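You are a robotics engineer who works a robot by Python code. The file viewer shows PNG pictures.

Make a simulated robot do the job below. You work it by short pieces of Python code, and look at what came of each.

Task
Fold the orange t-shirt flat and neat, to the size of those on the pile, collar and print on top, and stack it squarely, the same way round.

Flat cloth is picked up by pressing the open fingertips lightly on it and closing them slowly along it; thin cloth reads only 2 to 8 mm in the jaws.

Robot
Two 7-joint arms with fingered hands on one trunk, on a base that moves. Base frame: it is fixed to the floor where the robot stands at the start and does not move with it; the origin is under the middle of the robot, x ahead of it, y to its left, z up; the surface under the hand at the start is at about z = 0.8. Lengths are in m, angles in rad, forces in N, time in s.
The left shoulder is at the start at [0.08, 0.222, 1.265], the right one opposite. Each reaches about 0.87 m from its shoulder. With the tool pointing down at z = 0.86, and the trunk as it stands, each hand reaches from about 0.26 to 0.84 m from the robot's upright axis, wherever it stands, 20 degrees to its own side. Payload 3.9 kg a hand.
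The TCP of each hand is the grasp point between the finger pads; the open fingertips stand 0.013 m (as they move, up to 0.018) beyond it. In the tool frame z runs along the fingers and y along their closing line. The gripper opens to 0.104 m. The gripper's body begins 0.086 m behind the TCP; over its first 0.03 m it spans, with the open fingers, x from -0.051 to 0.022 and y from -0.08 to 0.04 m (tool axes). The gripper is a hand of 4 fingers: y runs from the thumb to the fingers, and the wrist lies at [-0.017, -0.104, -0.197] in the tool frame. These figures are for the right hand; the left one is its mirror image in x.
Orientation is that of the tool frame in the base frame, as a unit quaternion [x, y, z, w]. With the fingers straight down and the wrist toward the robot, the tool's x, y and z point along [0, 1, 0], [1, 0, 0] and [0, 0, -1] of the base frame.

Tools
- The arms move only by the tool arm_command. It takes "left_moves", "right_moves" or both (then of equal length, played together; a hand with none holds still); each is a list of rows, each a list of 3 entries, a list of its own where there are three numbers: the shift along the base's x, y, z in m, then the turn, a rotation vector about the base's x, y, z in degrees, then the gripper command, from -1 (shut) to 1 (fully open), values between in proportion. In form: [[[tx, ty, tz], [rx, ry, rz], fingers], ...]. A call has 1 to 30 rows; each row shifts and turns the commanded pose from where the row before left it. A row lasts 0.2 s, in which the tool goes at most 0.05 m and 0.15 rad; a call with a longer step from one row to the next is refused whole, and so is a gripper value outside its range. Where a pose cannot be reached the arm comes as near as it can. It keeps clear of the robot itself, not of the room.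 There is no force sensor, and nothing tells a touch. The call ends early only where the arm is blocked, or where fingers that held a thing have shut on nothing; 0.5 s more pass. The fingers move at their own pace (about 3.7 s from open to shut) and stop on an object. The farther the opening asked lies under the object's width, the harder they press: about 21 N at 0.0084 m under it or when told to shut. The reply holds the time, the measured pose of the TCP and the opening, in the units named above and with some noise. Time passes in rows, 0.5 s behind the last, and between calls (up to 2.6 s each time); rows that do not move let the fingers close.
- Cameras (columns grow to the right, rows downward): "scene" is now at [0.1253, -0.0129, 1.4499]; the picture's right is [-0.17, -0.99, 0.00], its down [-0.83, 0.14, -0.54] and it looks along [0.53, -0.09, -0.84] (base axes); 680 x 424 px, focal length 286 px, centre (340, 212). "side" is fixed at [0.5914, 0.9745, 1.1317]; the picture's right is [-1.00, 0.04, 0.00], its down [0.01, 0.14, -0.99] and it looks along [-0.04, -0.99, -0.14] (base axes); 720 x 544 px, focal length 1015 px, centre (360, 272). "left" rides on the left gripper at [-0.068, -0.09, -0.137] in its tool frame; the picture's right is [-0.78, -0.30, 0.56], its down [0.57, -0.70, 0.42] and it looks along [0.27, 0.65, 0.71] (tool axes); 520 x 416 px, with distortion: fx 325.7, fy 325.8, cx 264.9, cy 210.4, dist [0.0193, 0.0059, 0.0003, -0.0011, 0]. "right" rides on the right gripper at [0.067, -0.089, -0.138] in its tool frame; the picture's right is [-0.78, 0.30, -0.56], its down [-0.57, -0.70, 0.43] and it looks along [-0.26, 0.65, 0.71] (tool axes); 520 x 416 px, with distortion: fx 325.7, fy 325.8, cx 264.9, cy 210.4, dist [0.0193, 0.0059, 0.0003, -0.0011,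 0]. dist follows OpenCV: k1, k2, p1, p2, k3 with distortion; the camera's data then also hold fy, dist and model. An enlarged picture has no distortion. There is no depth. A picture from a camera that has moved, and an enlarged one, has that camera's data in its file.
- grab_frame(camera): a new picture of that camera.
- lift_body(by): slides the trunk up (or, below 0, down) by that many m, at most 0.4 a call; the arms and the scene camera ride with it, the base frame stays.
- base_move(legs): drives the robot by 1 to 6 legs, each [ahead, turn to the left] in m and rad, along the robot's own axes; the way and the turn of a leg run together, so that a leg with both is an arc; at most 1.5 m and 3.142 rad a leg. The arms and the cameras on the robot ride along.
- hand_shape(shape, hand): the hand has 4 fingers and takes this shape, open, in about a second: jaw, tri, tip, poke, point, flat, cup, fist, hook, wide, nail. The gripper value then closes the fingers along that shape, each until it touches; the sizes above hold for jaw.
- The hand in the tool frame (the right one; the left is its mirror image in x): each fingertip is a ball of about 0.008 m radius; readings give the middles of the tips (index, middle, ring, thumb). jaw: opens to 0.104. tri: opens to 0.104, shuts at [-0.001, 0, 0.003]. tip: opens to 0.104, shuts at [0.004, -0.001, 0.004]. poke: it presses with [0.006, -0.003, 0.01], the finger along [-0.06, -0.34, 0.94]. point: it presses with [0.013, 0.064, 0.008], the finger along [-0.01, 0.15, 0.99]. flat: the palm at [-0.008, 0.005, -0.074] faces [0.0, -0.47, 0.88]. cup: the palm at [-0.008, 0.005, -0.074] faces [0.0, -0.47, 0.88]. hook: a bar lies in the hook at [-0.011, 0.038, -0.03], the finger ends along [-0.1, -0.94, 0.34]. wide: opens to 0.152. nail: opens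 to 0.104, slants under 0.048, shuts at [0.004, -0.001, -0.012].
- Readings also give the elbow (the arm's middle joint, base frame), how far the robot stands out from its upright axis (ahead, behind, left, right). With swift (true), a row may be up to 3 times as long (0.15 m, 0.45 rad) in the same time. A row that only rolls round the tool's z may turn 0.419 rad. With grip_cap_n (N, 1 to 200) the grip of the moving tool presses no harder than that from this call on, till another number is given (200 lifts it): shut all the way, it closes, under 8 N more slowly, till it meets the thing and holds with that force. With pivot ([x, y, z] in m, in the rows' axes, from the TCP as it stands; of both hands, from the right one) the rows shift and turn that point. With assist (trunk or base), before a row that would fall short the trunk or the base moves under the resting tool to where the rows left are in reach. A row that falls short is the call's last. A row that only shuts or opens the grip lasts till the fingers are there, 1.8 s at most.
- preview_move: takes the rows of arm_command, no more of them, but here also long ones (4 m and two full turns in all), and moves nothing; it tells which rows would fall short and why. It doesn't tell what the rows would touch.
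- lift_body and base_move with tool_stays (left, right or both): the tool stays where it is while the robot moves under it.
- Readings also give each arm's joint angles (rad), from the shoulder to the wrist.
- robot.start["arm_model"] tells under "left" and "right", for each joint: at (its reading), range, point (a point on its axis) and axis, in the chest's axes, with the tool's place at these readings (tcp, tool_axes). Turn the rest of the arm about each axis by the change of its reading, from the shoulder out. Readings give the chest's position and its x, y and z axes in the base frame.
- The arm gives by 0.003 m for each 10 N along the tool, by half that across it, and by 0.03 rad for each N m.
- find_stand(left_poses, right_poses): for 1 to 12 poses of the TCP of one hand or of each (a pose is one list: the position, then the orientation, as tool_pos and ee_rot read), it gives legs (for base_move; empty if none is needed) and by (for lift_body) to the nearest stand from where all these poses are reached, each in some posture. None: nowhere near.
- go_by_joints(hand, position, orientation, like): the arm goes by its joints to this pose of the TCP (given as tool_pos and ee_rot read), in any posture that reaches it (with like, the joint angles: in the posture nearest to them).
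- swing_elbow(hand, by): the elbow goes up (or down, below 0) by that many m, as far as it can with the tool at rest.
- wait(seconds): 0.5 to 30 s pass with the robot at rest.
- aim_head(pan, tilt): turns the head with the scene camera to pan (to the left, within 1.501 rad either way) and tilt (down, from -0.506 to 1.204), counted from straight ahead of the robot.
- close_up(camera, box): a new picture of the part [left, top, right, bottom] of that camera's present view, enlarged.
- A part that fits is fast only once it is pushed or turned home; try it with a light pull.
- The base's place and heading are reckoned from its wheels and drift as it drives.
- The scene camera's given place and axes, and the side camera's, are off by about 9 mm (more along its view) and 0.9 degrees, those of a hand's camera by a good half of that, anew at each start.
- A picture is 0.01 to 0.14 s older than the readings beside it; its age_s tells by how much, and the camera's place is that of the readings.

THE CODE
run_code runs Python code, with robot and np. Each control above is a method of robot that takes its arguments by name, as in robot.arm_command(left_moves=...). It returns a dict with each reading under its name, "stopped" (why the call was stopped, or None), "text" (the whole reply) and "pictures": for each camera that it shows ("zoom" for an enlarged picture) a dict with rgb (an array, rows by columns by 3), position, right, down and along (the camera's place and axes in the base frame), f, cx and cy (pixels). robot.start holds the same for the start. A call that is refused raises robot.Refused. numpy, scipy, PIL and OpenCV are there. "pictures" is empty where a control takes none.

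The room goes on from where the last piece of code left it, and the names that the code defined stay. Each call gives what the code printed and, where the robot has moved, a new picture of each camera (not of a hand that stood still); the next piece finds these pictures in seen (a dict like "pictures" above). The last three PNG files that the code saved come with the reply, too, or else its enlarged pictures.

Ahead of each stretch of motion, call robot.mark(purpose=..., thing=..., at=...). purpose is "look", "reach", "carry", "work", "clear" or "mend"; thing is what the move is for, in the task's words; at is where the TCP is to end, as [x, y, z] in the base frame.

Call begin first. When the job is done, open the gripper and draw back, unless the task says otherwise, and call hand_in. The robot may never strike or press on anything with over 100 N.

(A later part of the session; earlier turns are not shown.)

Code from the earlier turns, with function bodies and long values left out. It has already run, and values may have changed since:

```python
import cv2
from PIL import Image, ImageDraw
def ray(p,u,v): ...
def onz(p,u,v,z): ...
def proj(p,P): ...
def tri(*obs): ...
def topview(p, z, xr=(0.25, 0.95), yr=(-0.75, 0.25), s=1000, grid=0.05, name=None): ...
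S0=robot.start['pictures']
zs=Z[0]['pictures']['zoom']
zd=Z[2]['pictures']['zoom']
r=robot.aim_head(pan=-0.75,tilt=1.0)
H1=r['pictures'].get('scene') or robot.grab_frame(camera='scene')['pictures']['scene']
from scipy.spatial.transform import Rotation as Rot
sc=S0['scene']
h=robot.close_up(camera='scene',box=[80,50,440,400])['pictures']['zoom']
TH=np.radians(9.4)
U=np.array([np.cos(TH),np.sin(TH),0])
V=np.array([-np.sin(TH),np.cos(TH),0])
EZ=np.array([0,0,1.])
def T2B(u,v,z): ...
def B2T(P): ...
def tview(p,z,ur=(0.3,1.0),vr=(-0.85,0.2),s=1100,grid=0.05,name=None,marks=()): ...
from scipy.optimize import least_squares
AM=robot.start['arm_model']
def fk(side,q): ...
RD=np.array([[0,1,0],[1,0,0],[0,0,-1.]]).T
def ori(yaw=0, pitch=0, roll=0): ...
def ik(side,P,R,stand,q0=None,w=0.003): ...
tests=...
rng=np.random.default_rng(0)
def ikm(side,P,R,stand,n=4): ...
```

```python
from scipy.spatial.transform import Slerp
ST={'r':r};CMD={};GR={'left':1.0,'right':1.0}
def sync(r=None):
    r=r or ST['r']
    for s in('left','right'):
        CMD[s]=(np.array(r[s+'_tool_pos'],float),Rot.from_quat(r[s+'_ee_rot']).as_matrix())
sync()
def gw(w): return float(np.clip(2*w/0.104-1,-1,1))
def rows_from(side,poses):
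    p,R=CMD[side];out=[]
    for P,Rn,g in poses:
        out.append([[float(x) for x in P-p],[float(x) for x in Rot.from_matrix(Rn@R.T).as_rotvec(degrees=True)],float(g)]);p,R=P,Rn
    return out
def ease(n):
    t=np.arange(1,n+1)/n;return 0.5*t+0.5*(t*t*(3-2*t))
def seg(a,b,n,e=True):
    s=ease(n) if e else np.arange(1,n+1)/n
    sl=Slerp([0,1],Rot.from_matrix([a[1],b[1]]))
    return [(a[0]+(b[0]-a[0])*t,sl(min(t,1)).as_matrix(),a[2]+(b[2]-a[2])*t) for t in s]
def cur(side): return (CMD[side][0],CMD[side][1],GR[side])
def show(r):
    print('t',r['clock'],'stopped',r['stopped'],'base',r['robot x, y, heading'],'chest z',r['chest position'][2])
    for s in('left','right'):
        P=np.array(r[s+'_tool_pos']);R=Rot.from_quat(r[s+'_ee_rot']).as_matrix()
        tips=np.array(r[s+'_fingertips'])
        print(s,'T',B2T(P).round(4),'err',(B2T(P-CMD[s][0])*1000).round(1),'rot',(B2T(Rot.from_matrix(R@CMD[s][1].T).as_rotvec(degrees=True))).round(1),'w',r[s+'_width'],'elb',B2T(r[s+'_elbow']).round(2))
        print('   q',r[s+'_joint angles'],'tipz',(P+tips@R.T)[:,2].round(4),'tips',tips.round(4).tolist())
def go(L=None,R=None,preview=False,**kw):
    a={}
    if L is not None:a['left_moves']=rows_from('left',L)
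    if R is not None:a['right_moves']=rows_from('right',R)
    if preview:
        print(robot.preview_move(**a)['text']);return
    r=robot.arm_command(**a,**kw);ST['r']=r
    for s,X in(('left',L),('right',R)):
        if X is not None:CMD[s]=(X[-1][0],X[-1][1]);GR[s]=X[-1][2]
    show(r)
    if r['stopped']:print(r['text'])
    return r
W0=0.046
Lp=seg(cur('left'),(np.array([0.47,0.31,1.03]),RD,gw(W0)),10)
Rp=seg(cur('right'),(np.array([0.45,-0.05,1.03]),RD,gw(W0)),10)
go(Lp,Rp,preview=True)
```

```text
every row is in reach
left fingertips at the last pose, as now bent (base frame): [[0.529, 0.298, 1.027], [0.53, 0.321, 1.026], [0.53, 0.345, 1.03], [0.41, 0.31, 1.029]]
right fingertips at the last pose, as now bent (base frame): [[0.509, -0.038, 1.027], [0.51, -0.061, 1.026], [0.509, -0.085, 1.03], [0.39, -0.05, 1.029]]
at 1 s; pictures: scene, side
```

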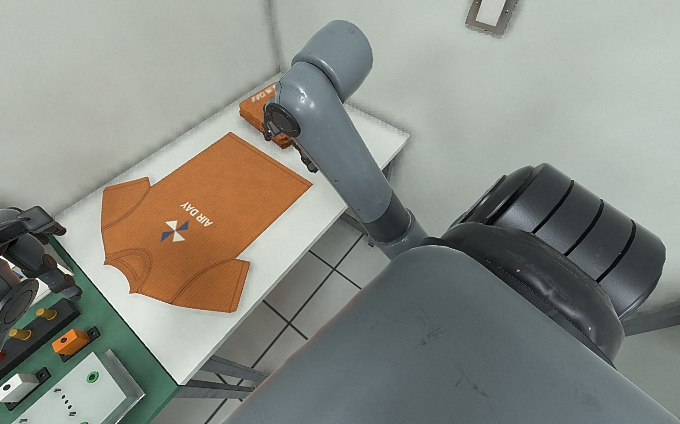

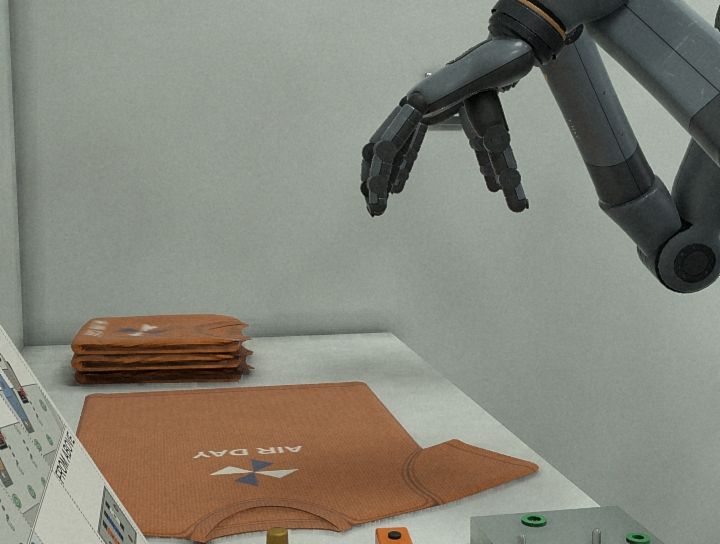

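```python
robot.mark(purpose='reach',thing='orange t-shirt',at=[0.45,-0.05,1.03])
r=go(Lp,Rp)
print(r['stands out'])
P1=r['pictures']
```

```text
t 3.8 stopped None base [0.004, -0.0014, -0.004] chest z 1.2623
left T [0.5142 0.2292 1.0295] err [-0.1  0.1 -0.5] rot [-0.2  0.   0.2] w 0.0454 elb [0.14 0.43 1.08]
   q [-0.108, 0.876, 0.023, 2.424, 0.635, -1.473, 0.586] tipz [1.0259 1.0273 1.0294 1.026 ] tips [[-0.0101, 0.0301, 0.0036], [0.0102, 0.0312, 0.0022], [0.0323, 0.0312, 0.0], [0.0003, -0.0291, 0.0035]]
right T [ 0.4354 -0.1225  1.0296] err [-0.3  0.4 -0.4] rot [-0.   0.  -0.2] w 0.0459 elb [ 0.13 -0.29  0.99]
   q [0.288, 0.229, -0.74, 2.306, -0.126, -1.909, 0.803] tipz [1.0256 1.0259 1.03   1.0277] tips [[0.0102, 0.0315, 0.004], [-0.0104, 0.0309, 0.0037], [-0.0322, 0.0309, -0.0004], [-0.0005, -0.0291, 0.0019]]
[0.54, 0.24, 0.53, 0.34]
at 4 s; pictures: scene, right, left, side
```

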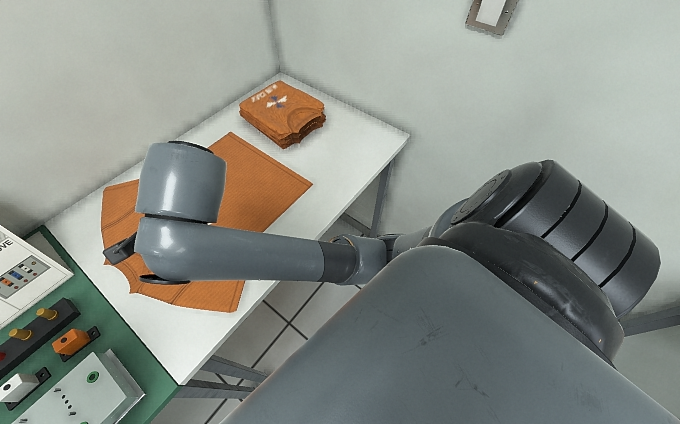

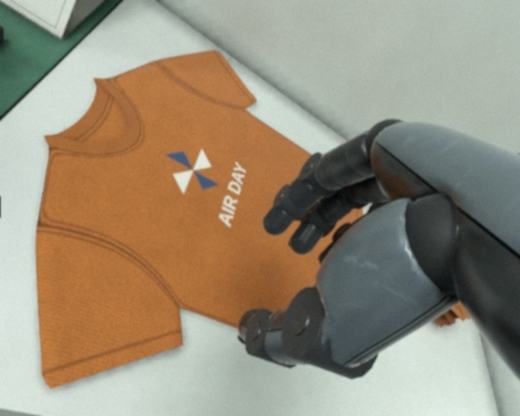

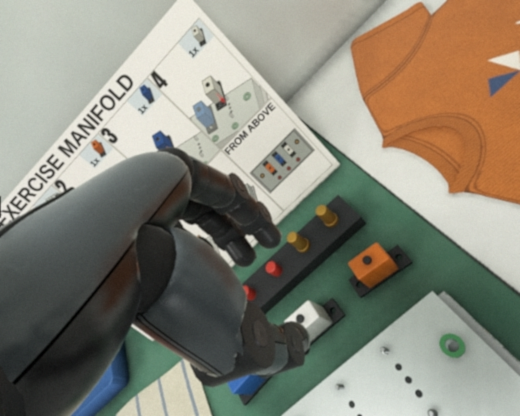

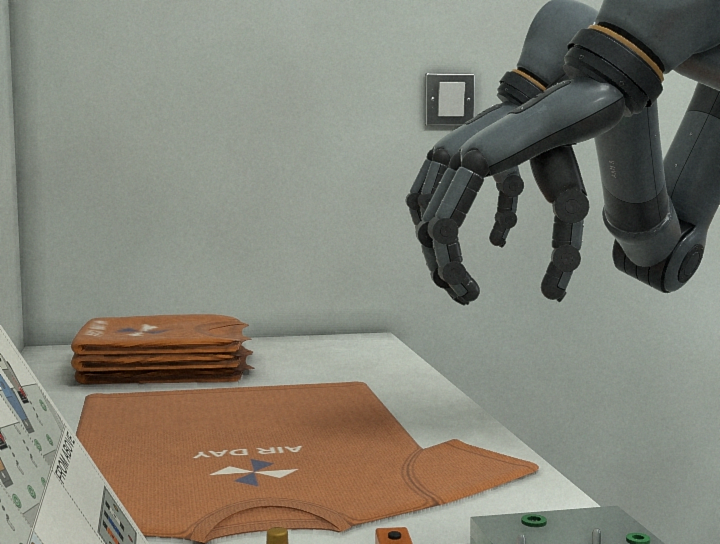

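```python
pz=robot.close_up(camera='scene',box=[225,70,345,160])['pictures']['zoom']
Image.fromarray(pz['rgb']).save('pz.png')
tview(pz,0.847,ur=(0.55,0.95),vr=(-0.8,-0.4),s=1800,name='t2.png')
print('switch',B2T(tri((P1['scene'],491,14),(P1['side'],451,100))[0]))
# clearance of drive
def simdrive(legs,st,pts):
    u,v,h=st;mn=np.full(len(pts),9.)
    for d,t in legs:
        for i in range(50):
            h+=t/100;u+=d/50*np.cos(h);v+=d/50*np.sin(h);h+=t/100
            mn=np.minimum(mn,[v+x*np.sin(h)+y*np.cos(h)-rr for x,y,rr in pts])
    print('end',u,v,np.degrees(h),'min v',mn.round(3))
legs=[[0,np.radians(-76)],[0.15,0],[0.2,np.radians(85.6)]]
simdrive(legs,(0.004,-0.002,-TH-0.004),[(0.5,-0.07,0.04),(0.17,-0.27,0.07),(0.08,-0.28,0.07),(0.35,-0.07,0.06)])
```

```text
Traceback (most recent call last):
  File "code12", line 5, in <module>
    print('switch',B2T(tri((P1['scene'],491,14),(P1['side'],451,100))[0]))
                            ~~^^^^^^^^^
KeyError: 'scene'
at 4 s; pictures: pz.png, t2.png
```

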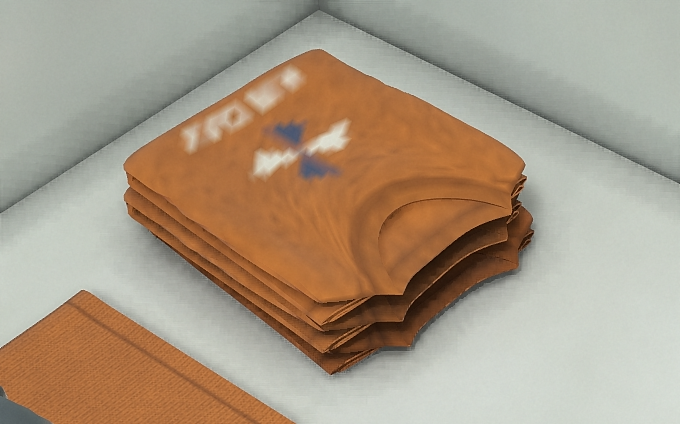

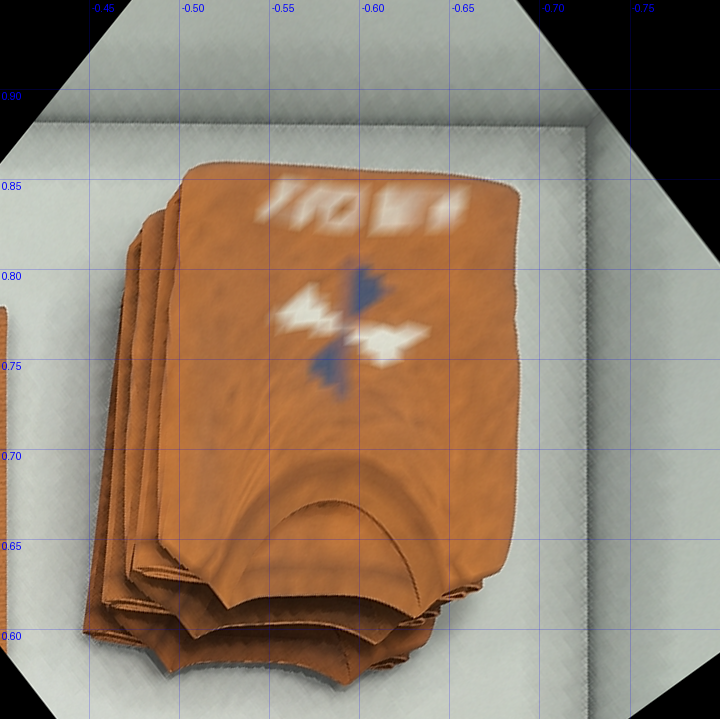

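```python
print('switch',B2T(tri((seen['scene'],491,14),(seen['side'],451,100))[0]))
def simdrive(legs,st,pts):
    u,v,h=st;mn=np.full(len(pts),9.)
    for d,t in legs:
        for i in range(50):
            h+=t/100;u+=d/50*np.cos(h);v+=d/50*np.sin(h);h+=t/100
            mn=np.minimum(mn,[v+x*np.sin(h)+y*np.cos(h)-rr for x,y,rr in pts])
    print('end',u,v,np.degrees(h),'min v',mn.round(3))
for legs in ([[0,np.radians(-76)],[0.15,0],[0.2,np.radians(85.6)]],[[0,np.radians(-72)],[0.17,0],[0.17,np.radians(79)]]):
    simdrive(legs,(0.004,-0.002,-TH-0.004),[(0.5,-0.07,0.04),(0.17,-0.27,0.07),(0.08,-0.28,0.07),(0.35,-0.07,0.06)])
```

```text
switch [ 0.25422095 -0.78060269  1.1754    ]
end 0.14884776836385083 -0.2752346947961222 -0.029183118052464187 min v [-0.721 -0.65  -0.633 -0.606]
end 0.1450775967247423 -0.2754080473992112 -2.6291831180524268 min v [-0.728 -0.651 -0.633 -0.612]
at 4 s; pictures: none, as the robot has not moved
```

```python
legs=[[0,float(np.radians(-78))],[0.17,0],[0.185,float(np.radians(85))]]
simdrive(legs,(0.004,-0.002,-TH-0.004),[(0.5,-0.07,0.04),(0.17,-0.27,0.07),(0.08,-0.28,0.07),(0.35,-0.07,0.06)])
robot.mark(purpose='reach',thing='orange t-shirt',at=[float(x) for x in T2B(0.58,-0.36,1.03)])
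r=robot.base_move(legs=legs);ST['r']=r;sync();show(r)
b=r['robot x, y, heading'];print(B2T([b[0],b[1],0]),np.degrees(b[2]-TH))
r=robot.aim_head(pan=0.0,tilt=1.0);ST['r']=r
```

```text
end 0.12991221422630148 -0.2912716333480723 -2.629183118052612 min v [-0.743 -0.666 -0.649 -0.627]
t 12.2 stopped None base [0.174, -0.2589, 0.15] chest z 1.2625
left T [0.6052 0.0185 1.0304] err [0. 0. 0.] rot [0. 0. 0.] w 0.0462 elb [0.21 0.16 1.08]
   q [-0.106, 0.878, 0.023, 2.424, 0.637, -1.477, 0.588] tipz [1.0259 1.026  1.0303 1.0274] tips [[-0.0111, 0.0312, 0.0045], [0.0104, 0.0314, 0.0044], [0.0323, 0.0312, 0.0], [-0.0002, -0.0312, 0.003]]
right T [ 0.5799 -0.3417  1.0293] err [0. 0. 0.] rot [0. 0. 0.] w 0.0454 elb [ 0.31 -0.55  0.99]
   q [0.286, 0.229, -0.737, 2.306, -0.124, -1.909, 0.799] tipz [1.0247 1.0256 1.0296 1.0264] tips [[0.0103, 0.0297, 0.0045], [-0.0106, 0.0316, 0.0036], [-0.0322, 0.0309, -0.0004], [-0.0009, -0.0309, 0.003]]
[ 0.12937846 -0.28384225  0.        ] -0.8056330730376524
at 14 s; pictures: scene, right, left, side
```

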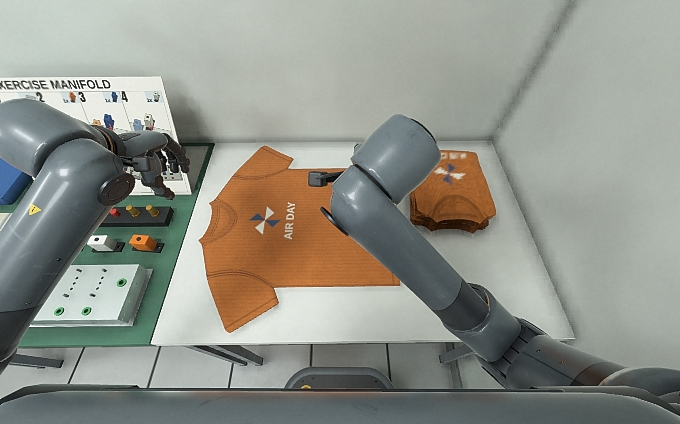

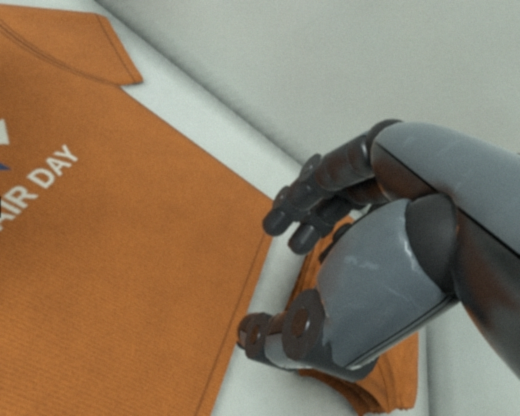

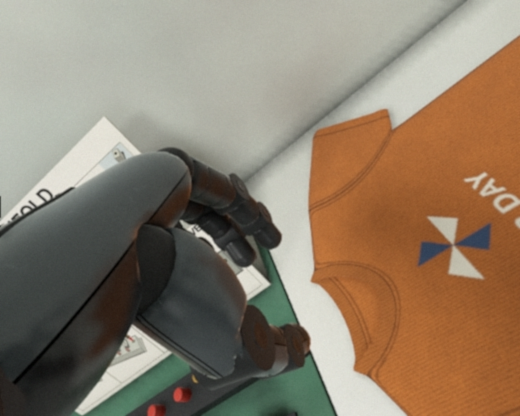

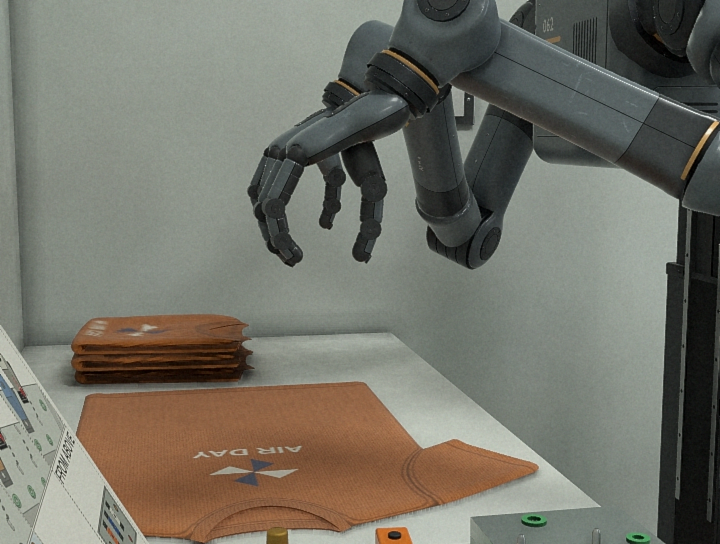

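```python
A2=dict(seen)
z2=robot.close_up(camera='scene',box=[170,120,520,350])['pictures']['zoom']
tview(z2,0.799,name='t0.png');tview(A2['left'],0.799,ur=(0.45,1.0),vr=(-0.3,0.2),name='t1.png');tview(A2['right'],0.799,ur=(0.45,1.0),vr=(-0.75,0.0),name='t2.png')
```

```text
at 14 s; pictures: t0.png, t1.png, t2.png
```

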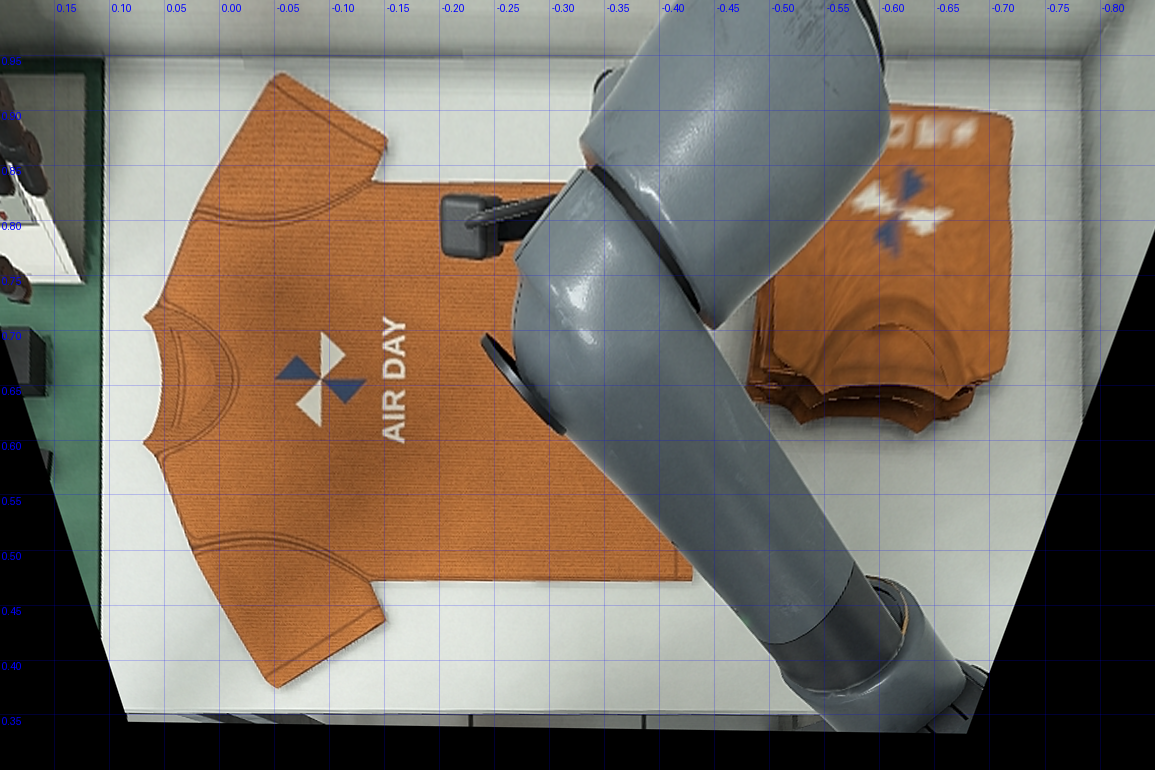

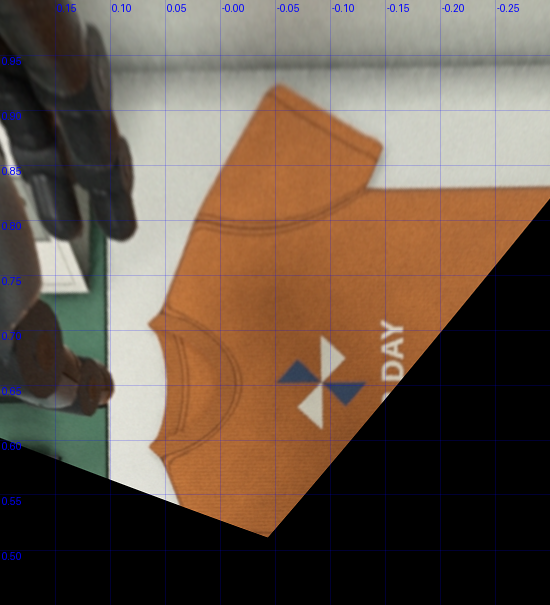

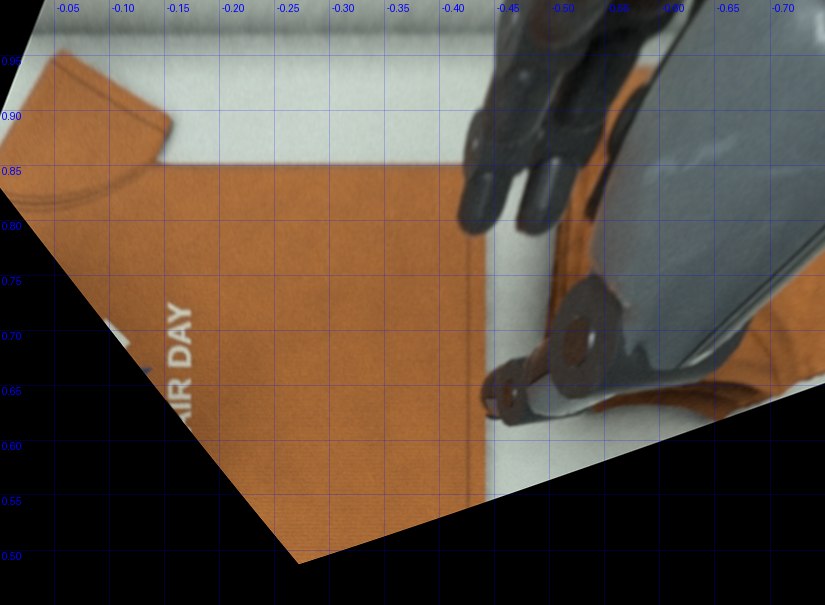

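```python
def path(side,wps,n,smooth=True):
    # smooth path through way points (pos,R,g); bezier on position when 3+ points
    a=cur(side);P=[a[0]]+[w[0] for w in wps];s=ease(n) if smooth else np.arange(1,n+1)/n
    sl=Slerp([0,1],Rot.from_matrix([a[1],wps[-1][1]]));out=[]
    for t in s:
        Q=list(P)
        while len(Q)>1:Q=[Q[i]*(1-t)+Q[i+1]*t for i in range(len(Q)-1)]
        out.append((Q[0],sl(min(t,1)).as_matrix(),a[2]+(wps[-1][2]-a[2])*t))
    return out
O0=ori(0,0)
UF=0.749;VL=0.012;VR=-0.408
Lp=path('left',[(T2B(UF,VL,0.93),O0,gw(W0)),(T2B(UF,VL,0.821),O0,gw(W0))],12)
Rp=path('right',[(T2B(UF,VR,0.93),O0,gw(W0)),(T2B(UF,VR,0.821),O0,gw(W0))],12)
txt=robot.preview_move(left_moves=rows_from('left',Lp),right_moves=rows_from('right',Rp))['text'];print(txt)
if txt.startswith('every row'):
    robot.mark(purpose='reach',thing='orange t-shirt, far fold line at shoulder and hem',at=[float(x) for x in T2B(UF,VR,0.81)])
    r=go(Lp,Rp)
    a=robot.close_up(camera='side',box=[60,340,300,544])
```

```text
every row is in reach
left fingertips at the last pose, as now bent (base frame): [[0.769, 0.129, 0.817], [0.765, 0.15, 0.817], [0.762, 0.171, 0.821], [0.705, 0.129, 0.818]]
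right fingertips at the last pose, as now bent (base frame): [[0.833, -0.265, 0.817], [0.838, -0.286, 0.817], [0.841, -0.307, 0.821], [0.775, -0.285, 0.818]]
t 16.7 stopped None base [0.1739, -0.2589, 0.15] chest z 1.2627
left T [0.7489 0.012  0.8217] err [-0.1  0.   0.7] rot [0.1 0.1 0.3] w 0.0462 elb [0.3  0.09 1.04]
   q [0.232, 0.637, -0.417, 1.567, 0.372, -0.951, 0.518] tipz [0.8171 0.8173 0.8217 0.8187] tips [[-0.0111, 0.0312, 0.0045], [0.0104, 0.0314, 0.0044], [0.0323, 0.0312, 0.0], [-0.0002, -0.0312, 0.003]]
right T [ 0.749  -0.4079  0.8206] err [ 0.   0.1 -0.4] rot [-0.  -0.2 -0.1] w 0.0454 elb [ 0.33 -0.57  1.01]
   q [0.356, 0.288, -0.597, 1.482, 0.026, -1.093, 0.723] tipz [0.8162 0.8171 0.8211 0.8175] tips [[0.0103, 0.0297, 0.0045], [-0.0106, 0.0316, 0.0036], [-0.0322, 0.0309, -0.0004], [-0.0009, -0.0309, 0.003]]
at 17 s; pictures: scene, right, left, side, 028_zoom.png
```

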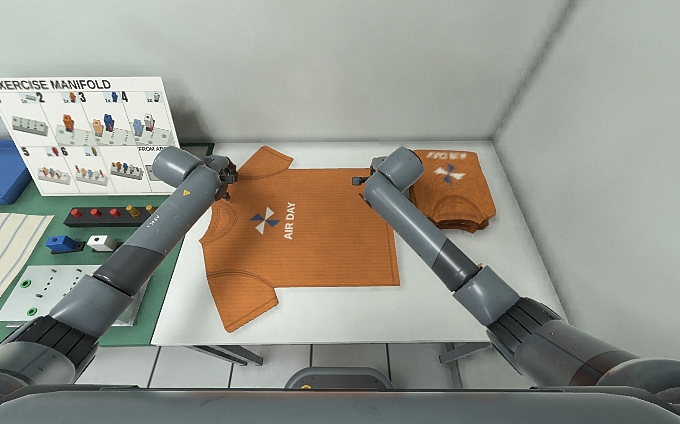

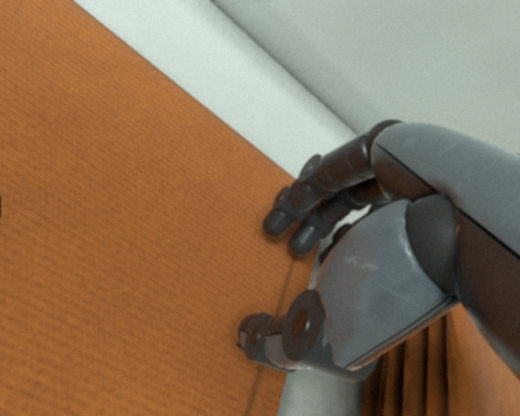

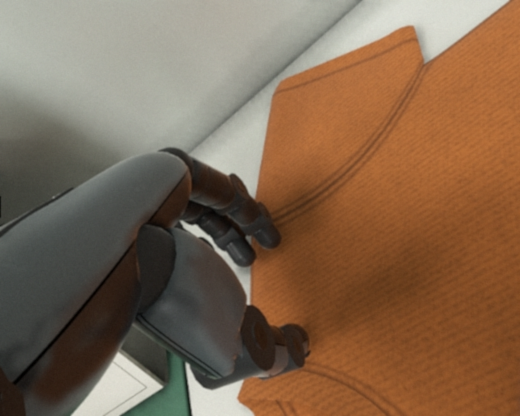

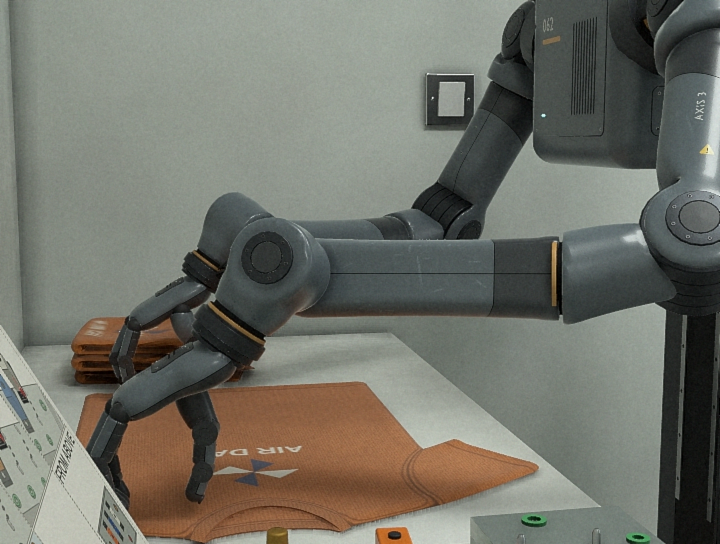

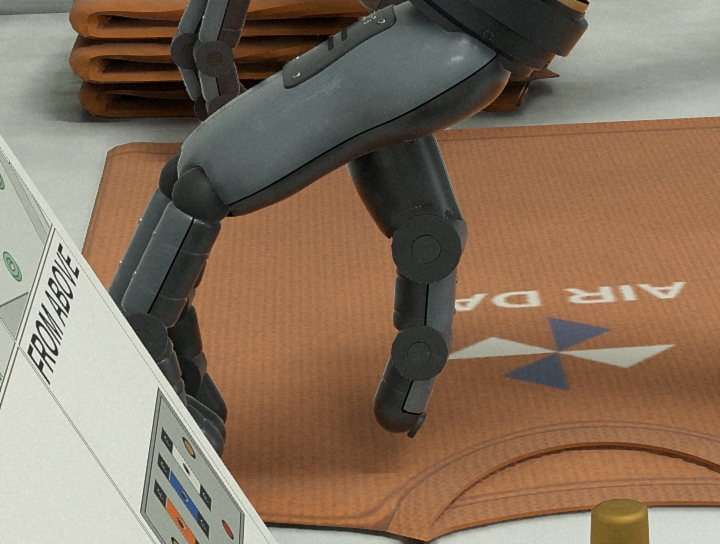

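```python
A3=dict(seen)
def rel(side,du=0,dv=0,dz=0,g=None,R=None,n=1,e=False):
    a=cur(side);return seg(a,(a[0]+T2B(du,dv,dz),a[1] if R is None else R,a[2] if g is None else g),n,e)
r=go(rel('left',dz=-0.011,n=3),rel('right',dz=-0.011,n=3))
a=robot.close_up(camera='side',box=[100,440,260,544])
```

```text
t 17.6 stopped None base [0.1739, -0.2589, 0.15] chest z 1.2627
left T [0.7485 0.0123 0.8105] err [-0.5  0.3  0.5] rot [0.1 0.1 0.1] w 0.0462 elb [0.3  0.09 1.03]
   q [0.232, 0.625, -0.426, 1.534, 0.361, -0.922, 0.517] tipz [0.8059 0.8061 0.8105 0.8075] tips [[-0.0111, 0.0312, 0.0045], [0.0104, 0.0314, 0.0044], [0.0323, 0.0312, 0.0], [-0.0002, -0.0312, 0.003]]
right T [ 0.7496 -0.4076  0.8124] err [0.6 0.4 2.4] rot [-0.1 -0.4 -0.1] w 0.0454 elb [ 0.33 -0.57  1.01]
   q [0.356, 0.281, -0.602, 1.454, 0.014, -1.065, 0.73] tipz [0.8081 0.809  0.8131 0.8102] tips [[0.0103, 0.0297, 0.0045], [-0.0106, 0.0316, 0.0036], [-0.0322, 0.0309, -0.0004], [0.0002, -0.0322, 0.002]]
at 18 s; pictures: scene, right, left, side, 031_zoom.png
```

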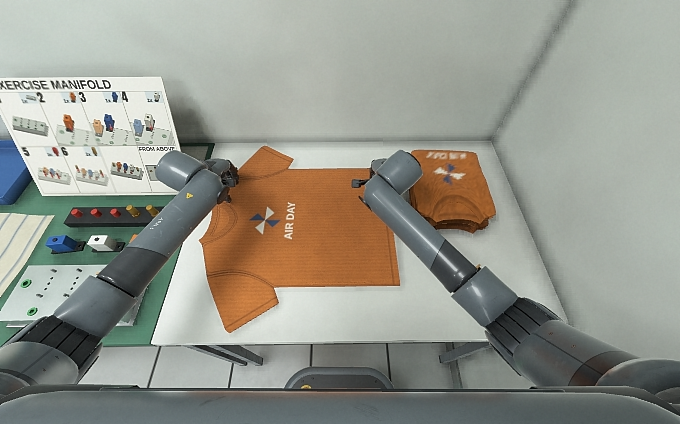

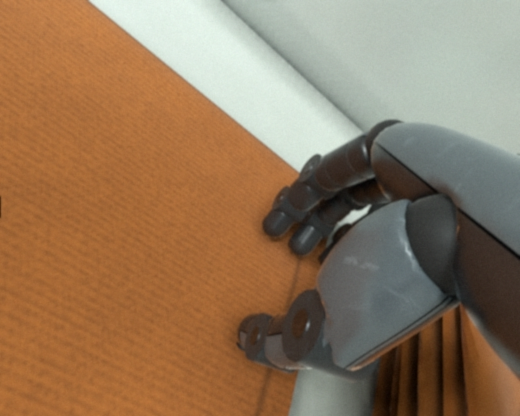

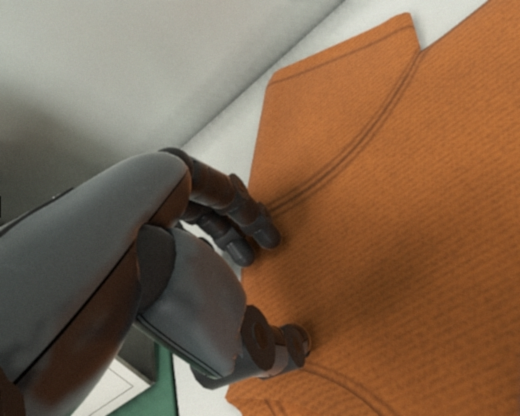

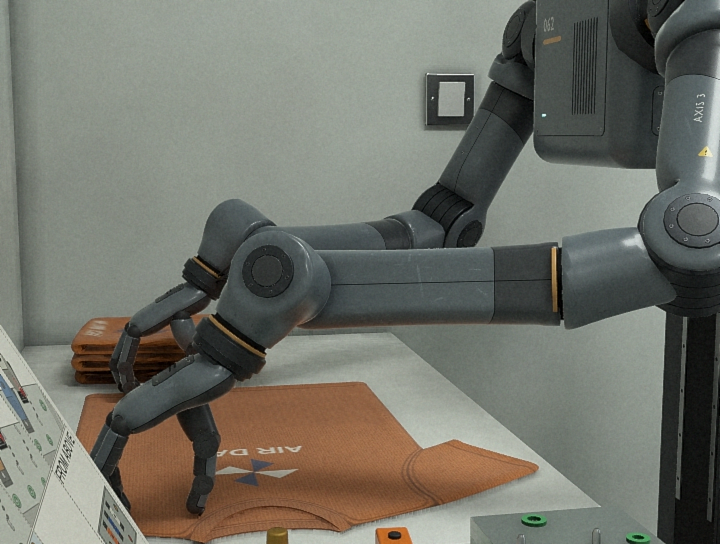

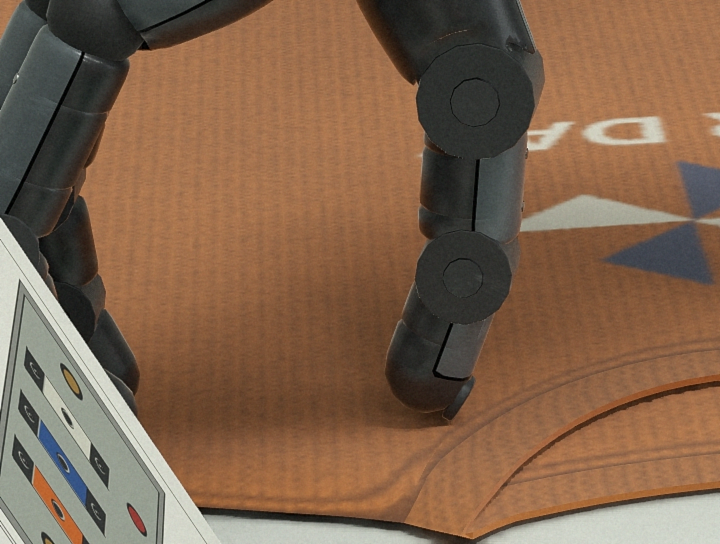

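```python
r=go(rel('left',dz=-0.0035,n=2),None)
```

```text
t 18.3 stopped None base [0.1739, -0.2589, 0.15] chest z 1.2627
left T [0.7481 0.0122 0.808 ] err [-0.9  0.2  1.5] rot [ 0.1 -0.1  0.1] w 0.0462 elb [0.3  0.09 1.03]
   q [0.232, 0.621, -0.428, 1.527, 0.358, -0.915, 0.517] tipz [0.8035 0.8037 0.8081 0.8052] tips [[-0.0111, 0.0312, 0.0045], [0.0104, 0.0314, 0.0044], [0.0323, 0.0312, 0.0], [0.0003, -0.0311, 0.0028]]
right T [ 0.749  -0.4076  0.8123] err [-0.   0.4  2.3] rot [-0.  -0.3  0. ] w 0.0459 elb [ 0.33 -0.57  1.01]
   q [0.354, 0.283, -0.602, 1.457, 0.017, -1.066, 0.728] tipz [0.8088 0.8096 0.8129 0.8087] tips [[0.0101, 0.031, 0.0037], [-0.0114, 0.0314, 0.0029], [-0.0322, 0.0309, -0.0004], [-0.0001, -0.0309, 0.0034]]
at 18 s; pictures: scene, side
```

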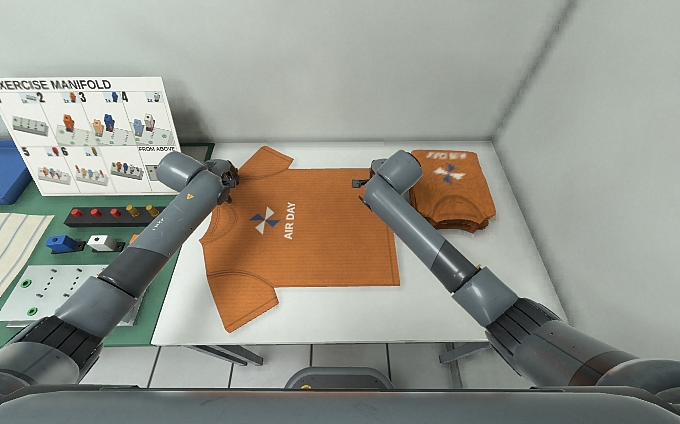

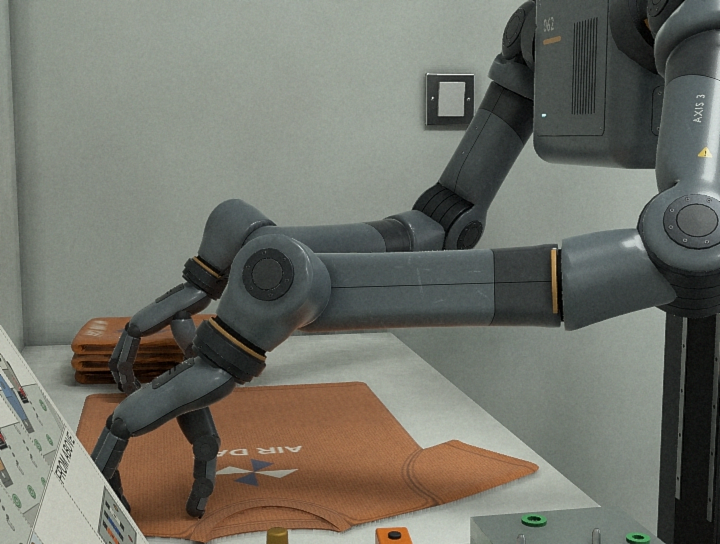

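```python
robot.mark(purpose='work',thing='orange t-shirt, pinch the far fold line',at=[float(x) for x in CMD['right'][0]])
def closing(side,dz=0,n=11,hold=3):
    a=cur(side);out=[]
    for i in range(n+hold):
        t=min(1,(i+1)/n);out.append((a[0]+EZ*dz*min(1,(i+1)/2),a[1],a[2]+(-1-a[2])*t))
    return out
r=go(closing('left',-0.001),closing('right'))
a=robot.close_up(camera='right',box=[170,170,370,370])
a=robot.close_up(camera='left',box=[170,170,370,370])
a=robot.close_up(camera='side',box=[60,340,300,544])
```

```text
t 21.8 stopped None base [0.1739, -0.2589, 0.15] chest z 1.2627
left T [0.748  0.0118 0.808 ] err [-1.  -0.2  2.5] rot [-0.  -0.2  0.1] w 0.0062 elb [0.3  0.09 1.03]
   q [0.232, 0.621, -0.428, 1.527, 0.358, -0.913, 0.517] tipz [0.8037 0.8037 0.8084 0.8067] tips [[-0.009, 0.0113, 0.0043], [0.0117, 0.0126, 0.0043], [0.03, 0.0076, -0.0004], [-0.0015, -0.0049, 0.0013]]
right T [ 0.7486 -0.4082  0.812 ] err [-0.4 -0.2  2. ] rot [ 0.1 -0.2 -0.1] w 0.0059 elb [ 0.33 -0.57  1.01]
   q [0.353, 0.283, -0.602, 1.457, 0.017, -1.065, 0.73] tipz [0.8084 0.809  0.8118 0.8122] tips [[0.0086, 0.0111, 0.0037], [-0.0108, 0.0105, 0.003], [-0.0301, 0.0072, 0.0002], [0.0011, -0.0025, -0.0002]]
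at 22 s; pictures: scene, right, left, side, 036_zoom.png, 037_zoom.png, 038_zoom.png
```

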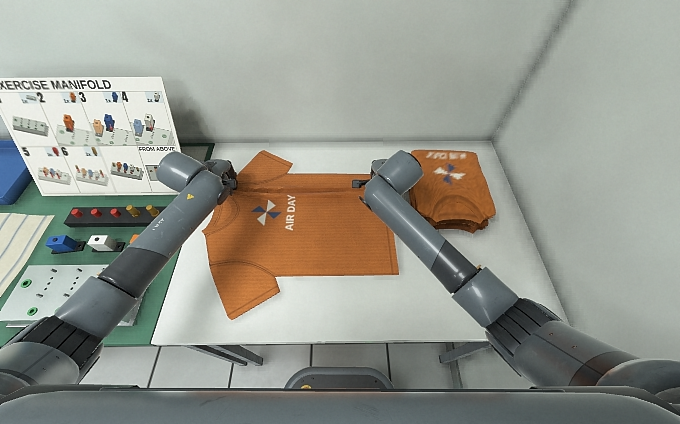

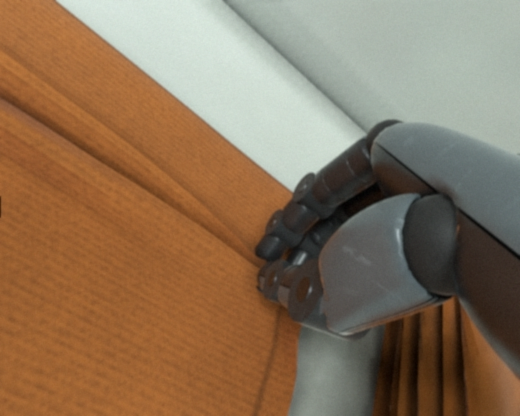

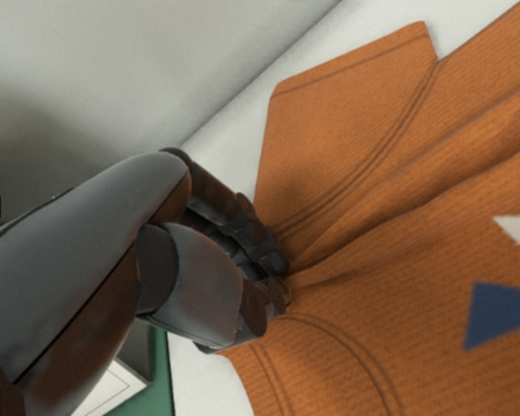

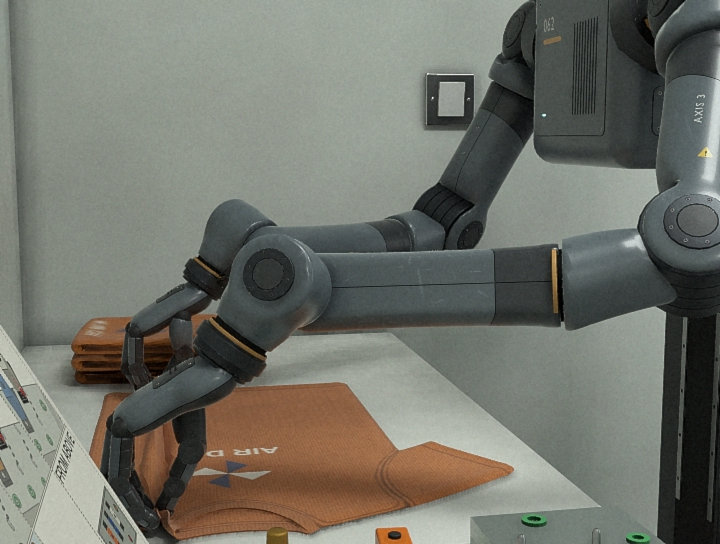

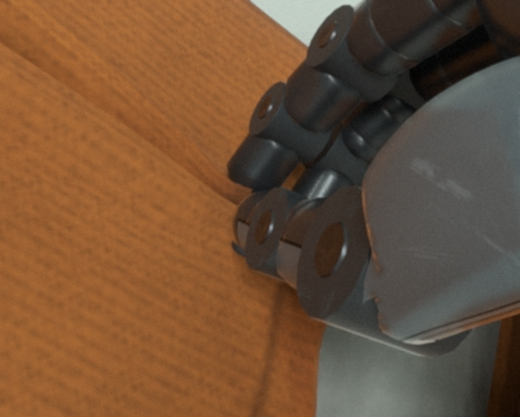

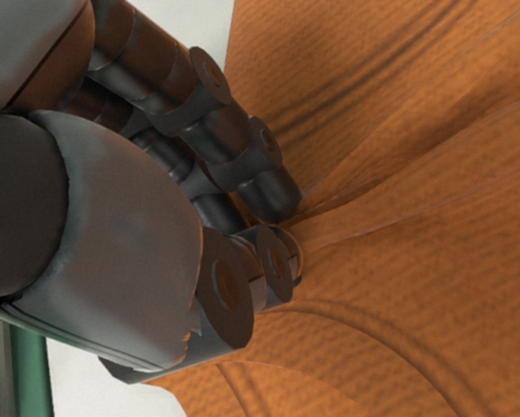

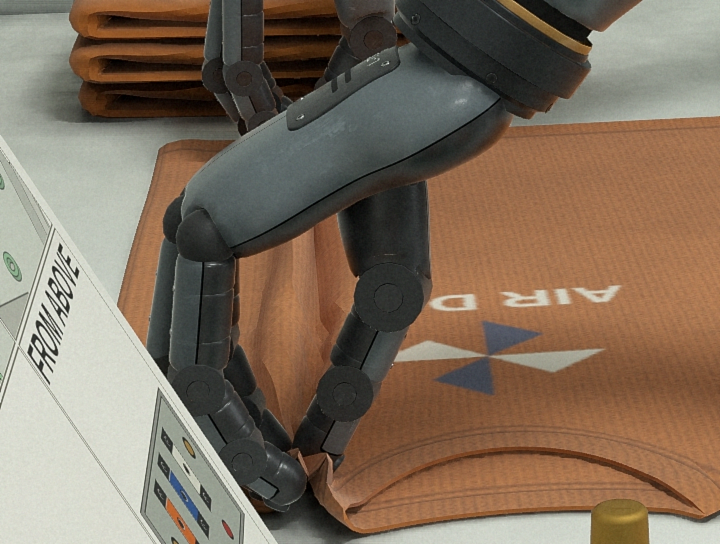

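```python
ZL=0.808;ZR=0.8123   # TCP heights at touch
def both(du_abs,h,pitch,n,g=-1,via=None,vl=None,vr=None,smooth=True):
    vl=VL+0.002 if vl is None else vl; vr=VR-0.002 if vr is None else vr
    O=ori(0,pitch);via=via or []
    L=path('left',[(T2B(a,vl,ZL+b),O,g) for a,b in via]+[(T2B(du_abs,vl,ZL+h),O,g)],n,smooth)
    R=path('right',[(T2B(a,vr,ZR+b),O,g) for a,b in via]+[(T2B(du_abs,vr,ZR+h),O,g)],n,smooth)
    return L,R
go(*both(0.585,0.19,12,14),preview=True)
robot.mark(purpose='work',thing='orange t-shirt, fold the far side under',at=[float(x) for x in T2B(0.585,VR,ZR+0.19)])
r=go(*both(0.70,0.08,4,7,via=[(0.745,0.04)]))
a=robot.close_up(camera='side',box=[60,280,360,544])
```

```text
every row is in reach
left fingertips at the last pose, as now bent (base frame): [[0.587, 0.103, 0.997], [0.585, 0.122, 0.997], [0.575, 0.14, 0.999], [0.57, 0.107, 0.996]]
right fingertips at the last pose, as now bent (base frame): [[0.654, -0.299, 1.001], [0.656, -0.318, 1.001], [0.655, -0.338, 1.004], [0.641, -0.308, 1.002]]
t 23.8 stopped None base [0.1739, -0.2589, 0.15] chest z 1.2626
left T [0.7    0.0137 0.8886] err [ 0.  -0.3  0.6] rot [ 0.1 -0.3 -0.1] w 0.0056 elb [0.25 0.12 1.04]
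   q [0.037, 0.726, -0.305, 1.929, 0.34, -1.047, 0.567] tipz [0.8867 0.8853 0.8884 0.8871] tips [[-0.0076, 0.0105, 0.0027], [0.0117, 0.0126, 0.0043], [0.0308, 0.0065, 0.0007], [0.0005, -0.0051, 0.0011]]
right T [ 0.6994 -0.4098  0.8923] err [-0.6  0.2  0. ] rot [-0.  -0.1  0.1] w 0.0056 elb [ 0.29 -0.59  1.  ]
   q [0.211, 0.344, -0.576, 1.861, -0.044, -1.265, 0.714] tipz [0.8906 0.8901 0.8918 0.8923] tips [[0.0079, 0.0114, 0.0025], [-0.0108, 0.0105, 0.003], [-0.0297, 0.0055, 0.0009], [0.0011, -0.0025, -0.0002]]
at 24 s; pictures: scene, right, left, side, 042_zoom.png
```

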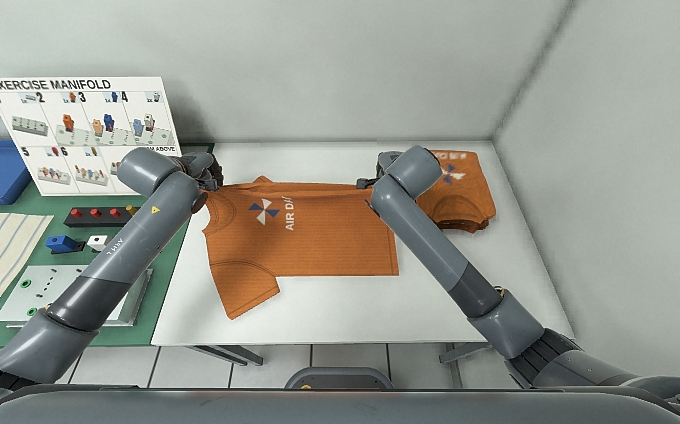

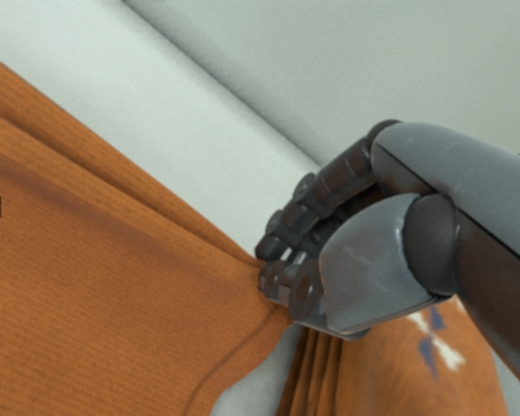

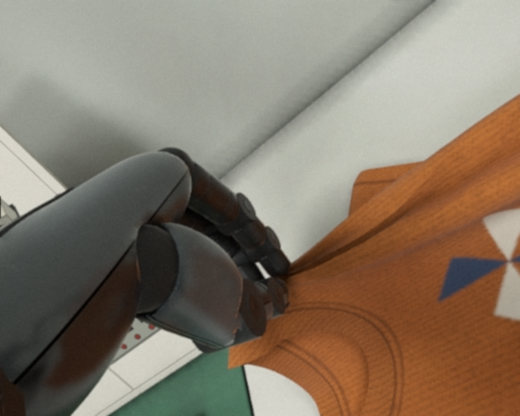

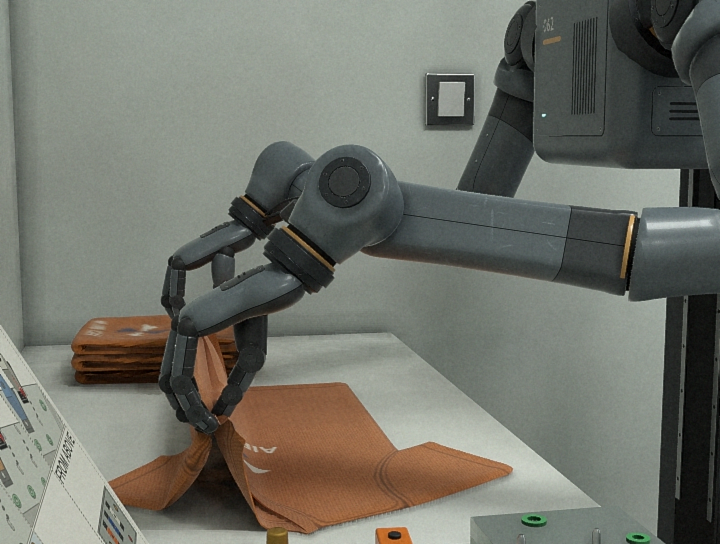

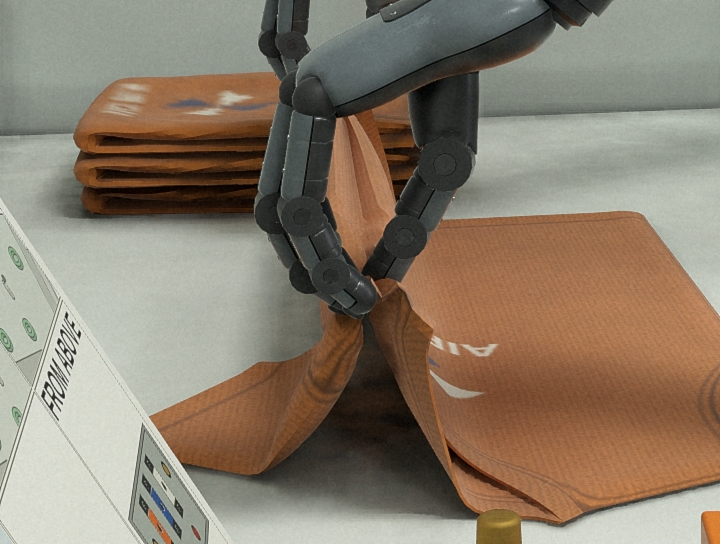

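```python
r=go(*both(0.595,0.19,10,9))
a=robot.close_up(camera='side',box=[130,250,480,544])
```

```text
t 28.8 stopped None base [0.1739, -0.2589, 0.15] chest z 1.2625
left T [0.5948 0.0136 0.9984] err [-0.2 -0.4  0.4] rot [-0.   0.1  0. ] w 0.005 elb [0.15 0.15 1.07]
   q [-0.335, 0.824, -0.042, 2.475, 0.349, -1.176, 0.621] tipz [0.9965 0.9969 0.998  0.9964] tips [[-0.0083, 0.0104, 0.0038], [0.0114, 0.0108, 0.0034], [0.0302, 0.005, 0.0013], [0.0005, -0.0051, 0.0011]]
right T [ 0.595  -0.4098  1.0025] err [-0.   0.2  0.2] rot [ 0.1 -0.1  0.1] w 0.0056 elb [ 0.23 -0.61  0.99]
   q [0.026, 0.41, -0.63, 2.396, -0.19, -1.534, 0.717] tipz [1.0021 1.0014 1.0025 1.0023] tips [[0.0079, 0.0114, 0.0025], [-0.0108, 0.0105, 0.003], [-0.0297, 0.0055, 0.0009], [0.0011, -0.0025, -0.0002]]
at 29 s; pictures: scene, right, left, side, 045_zoom.png
```

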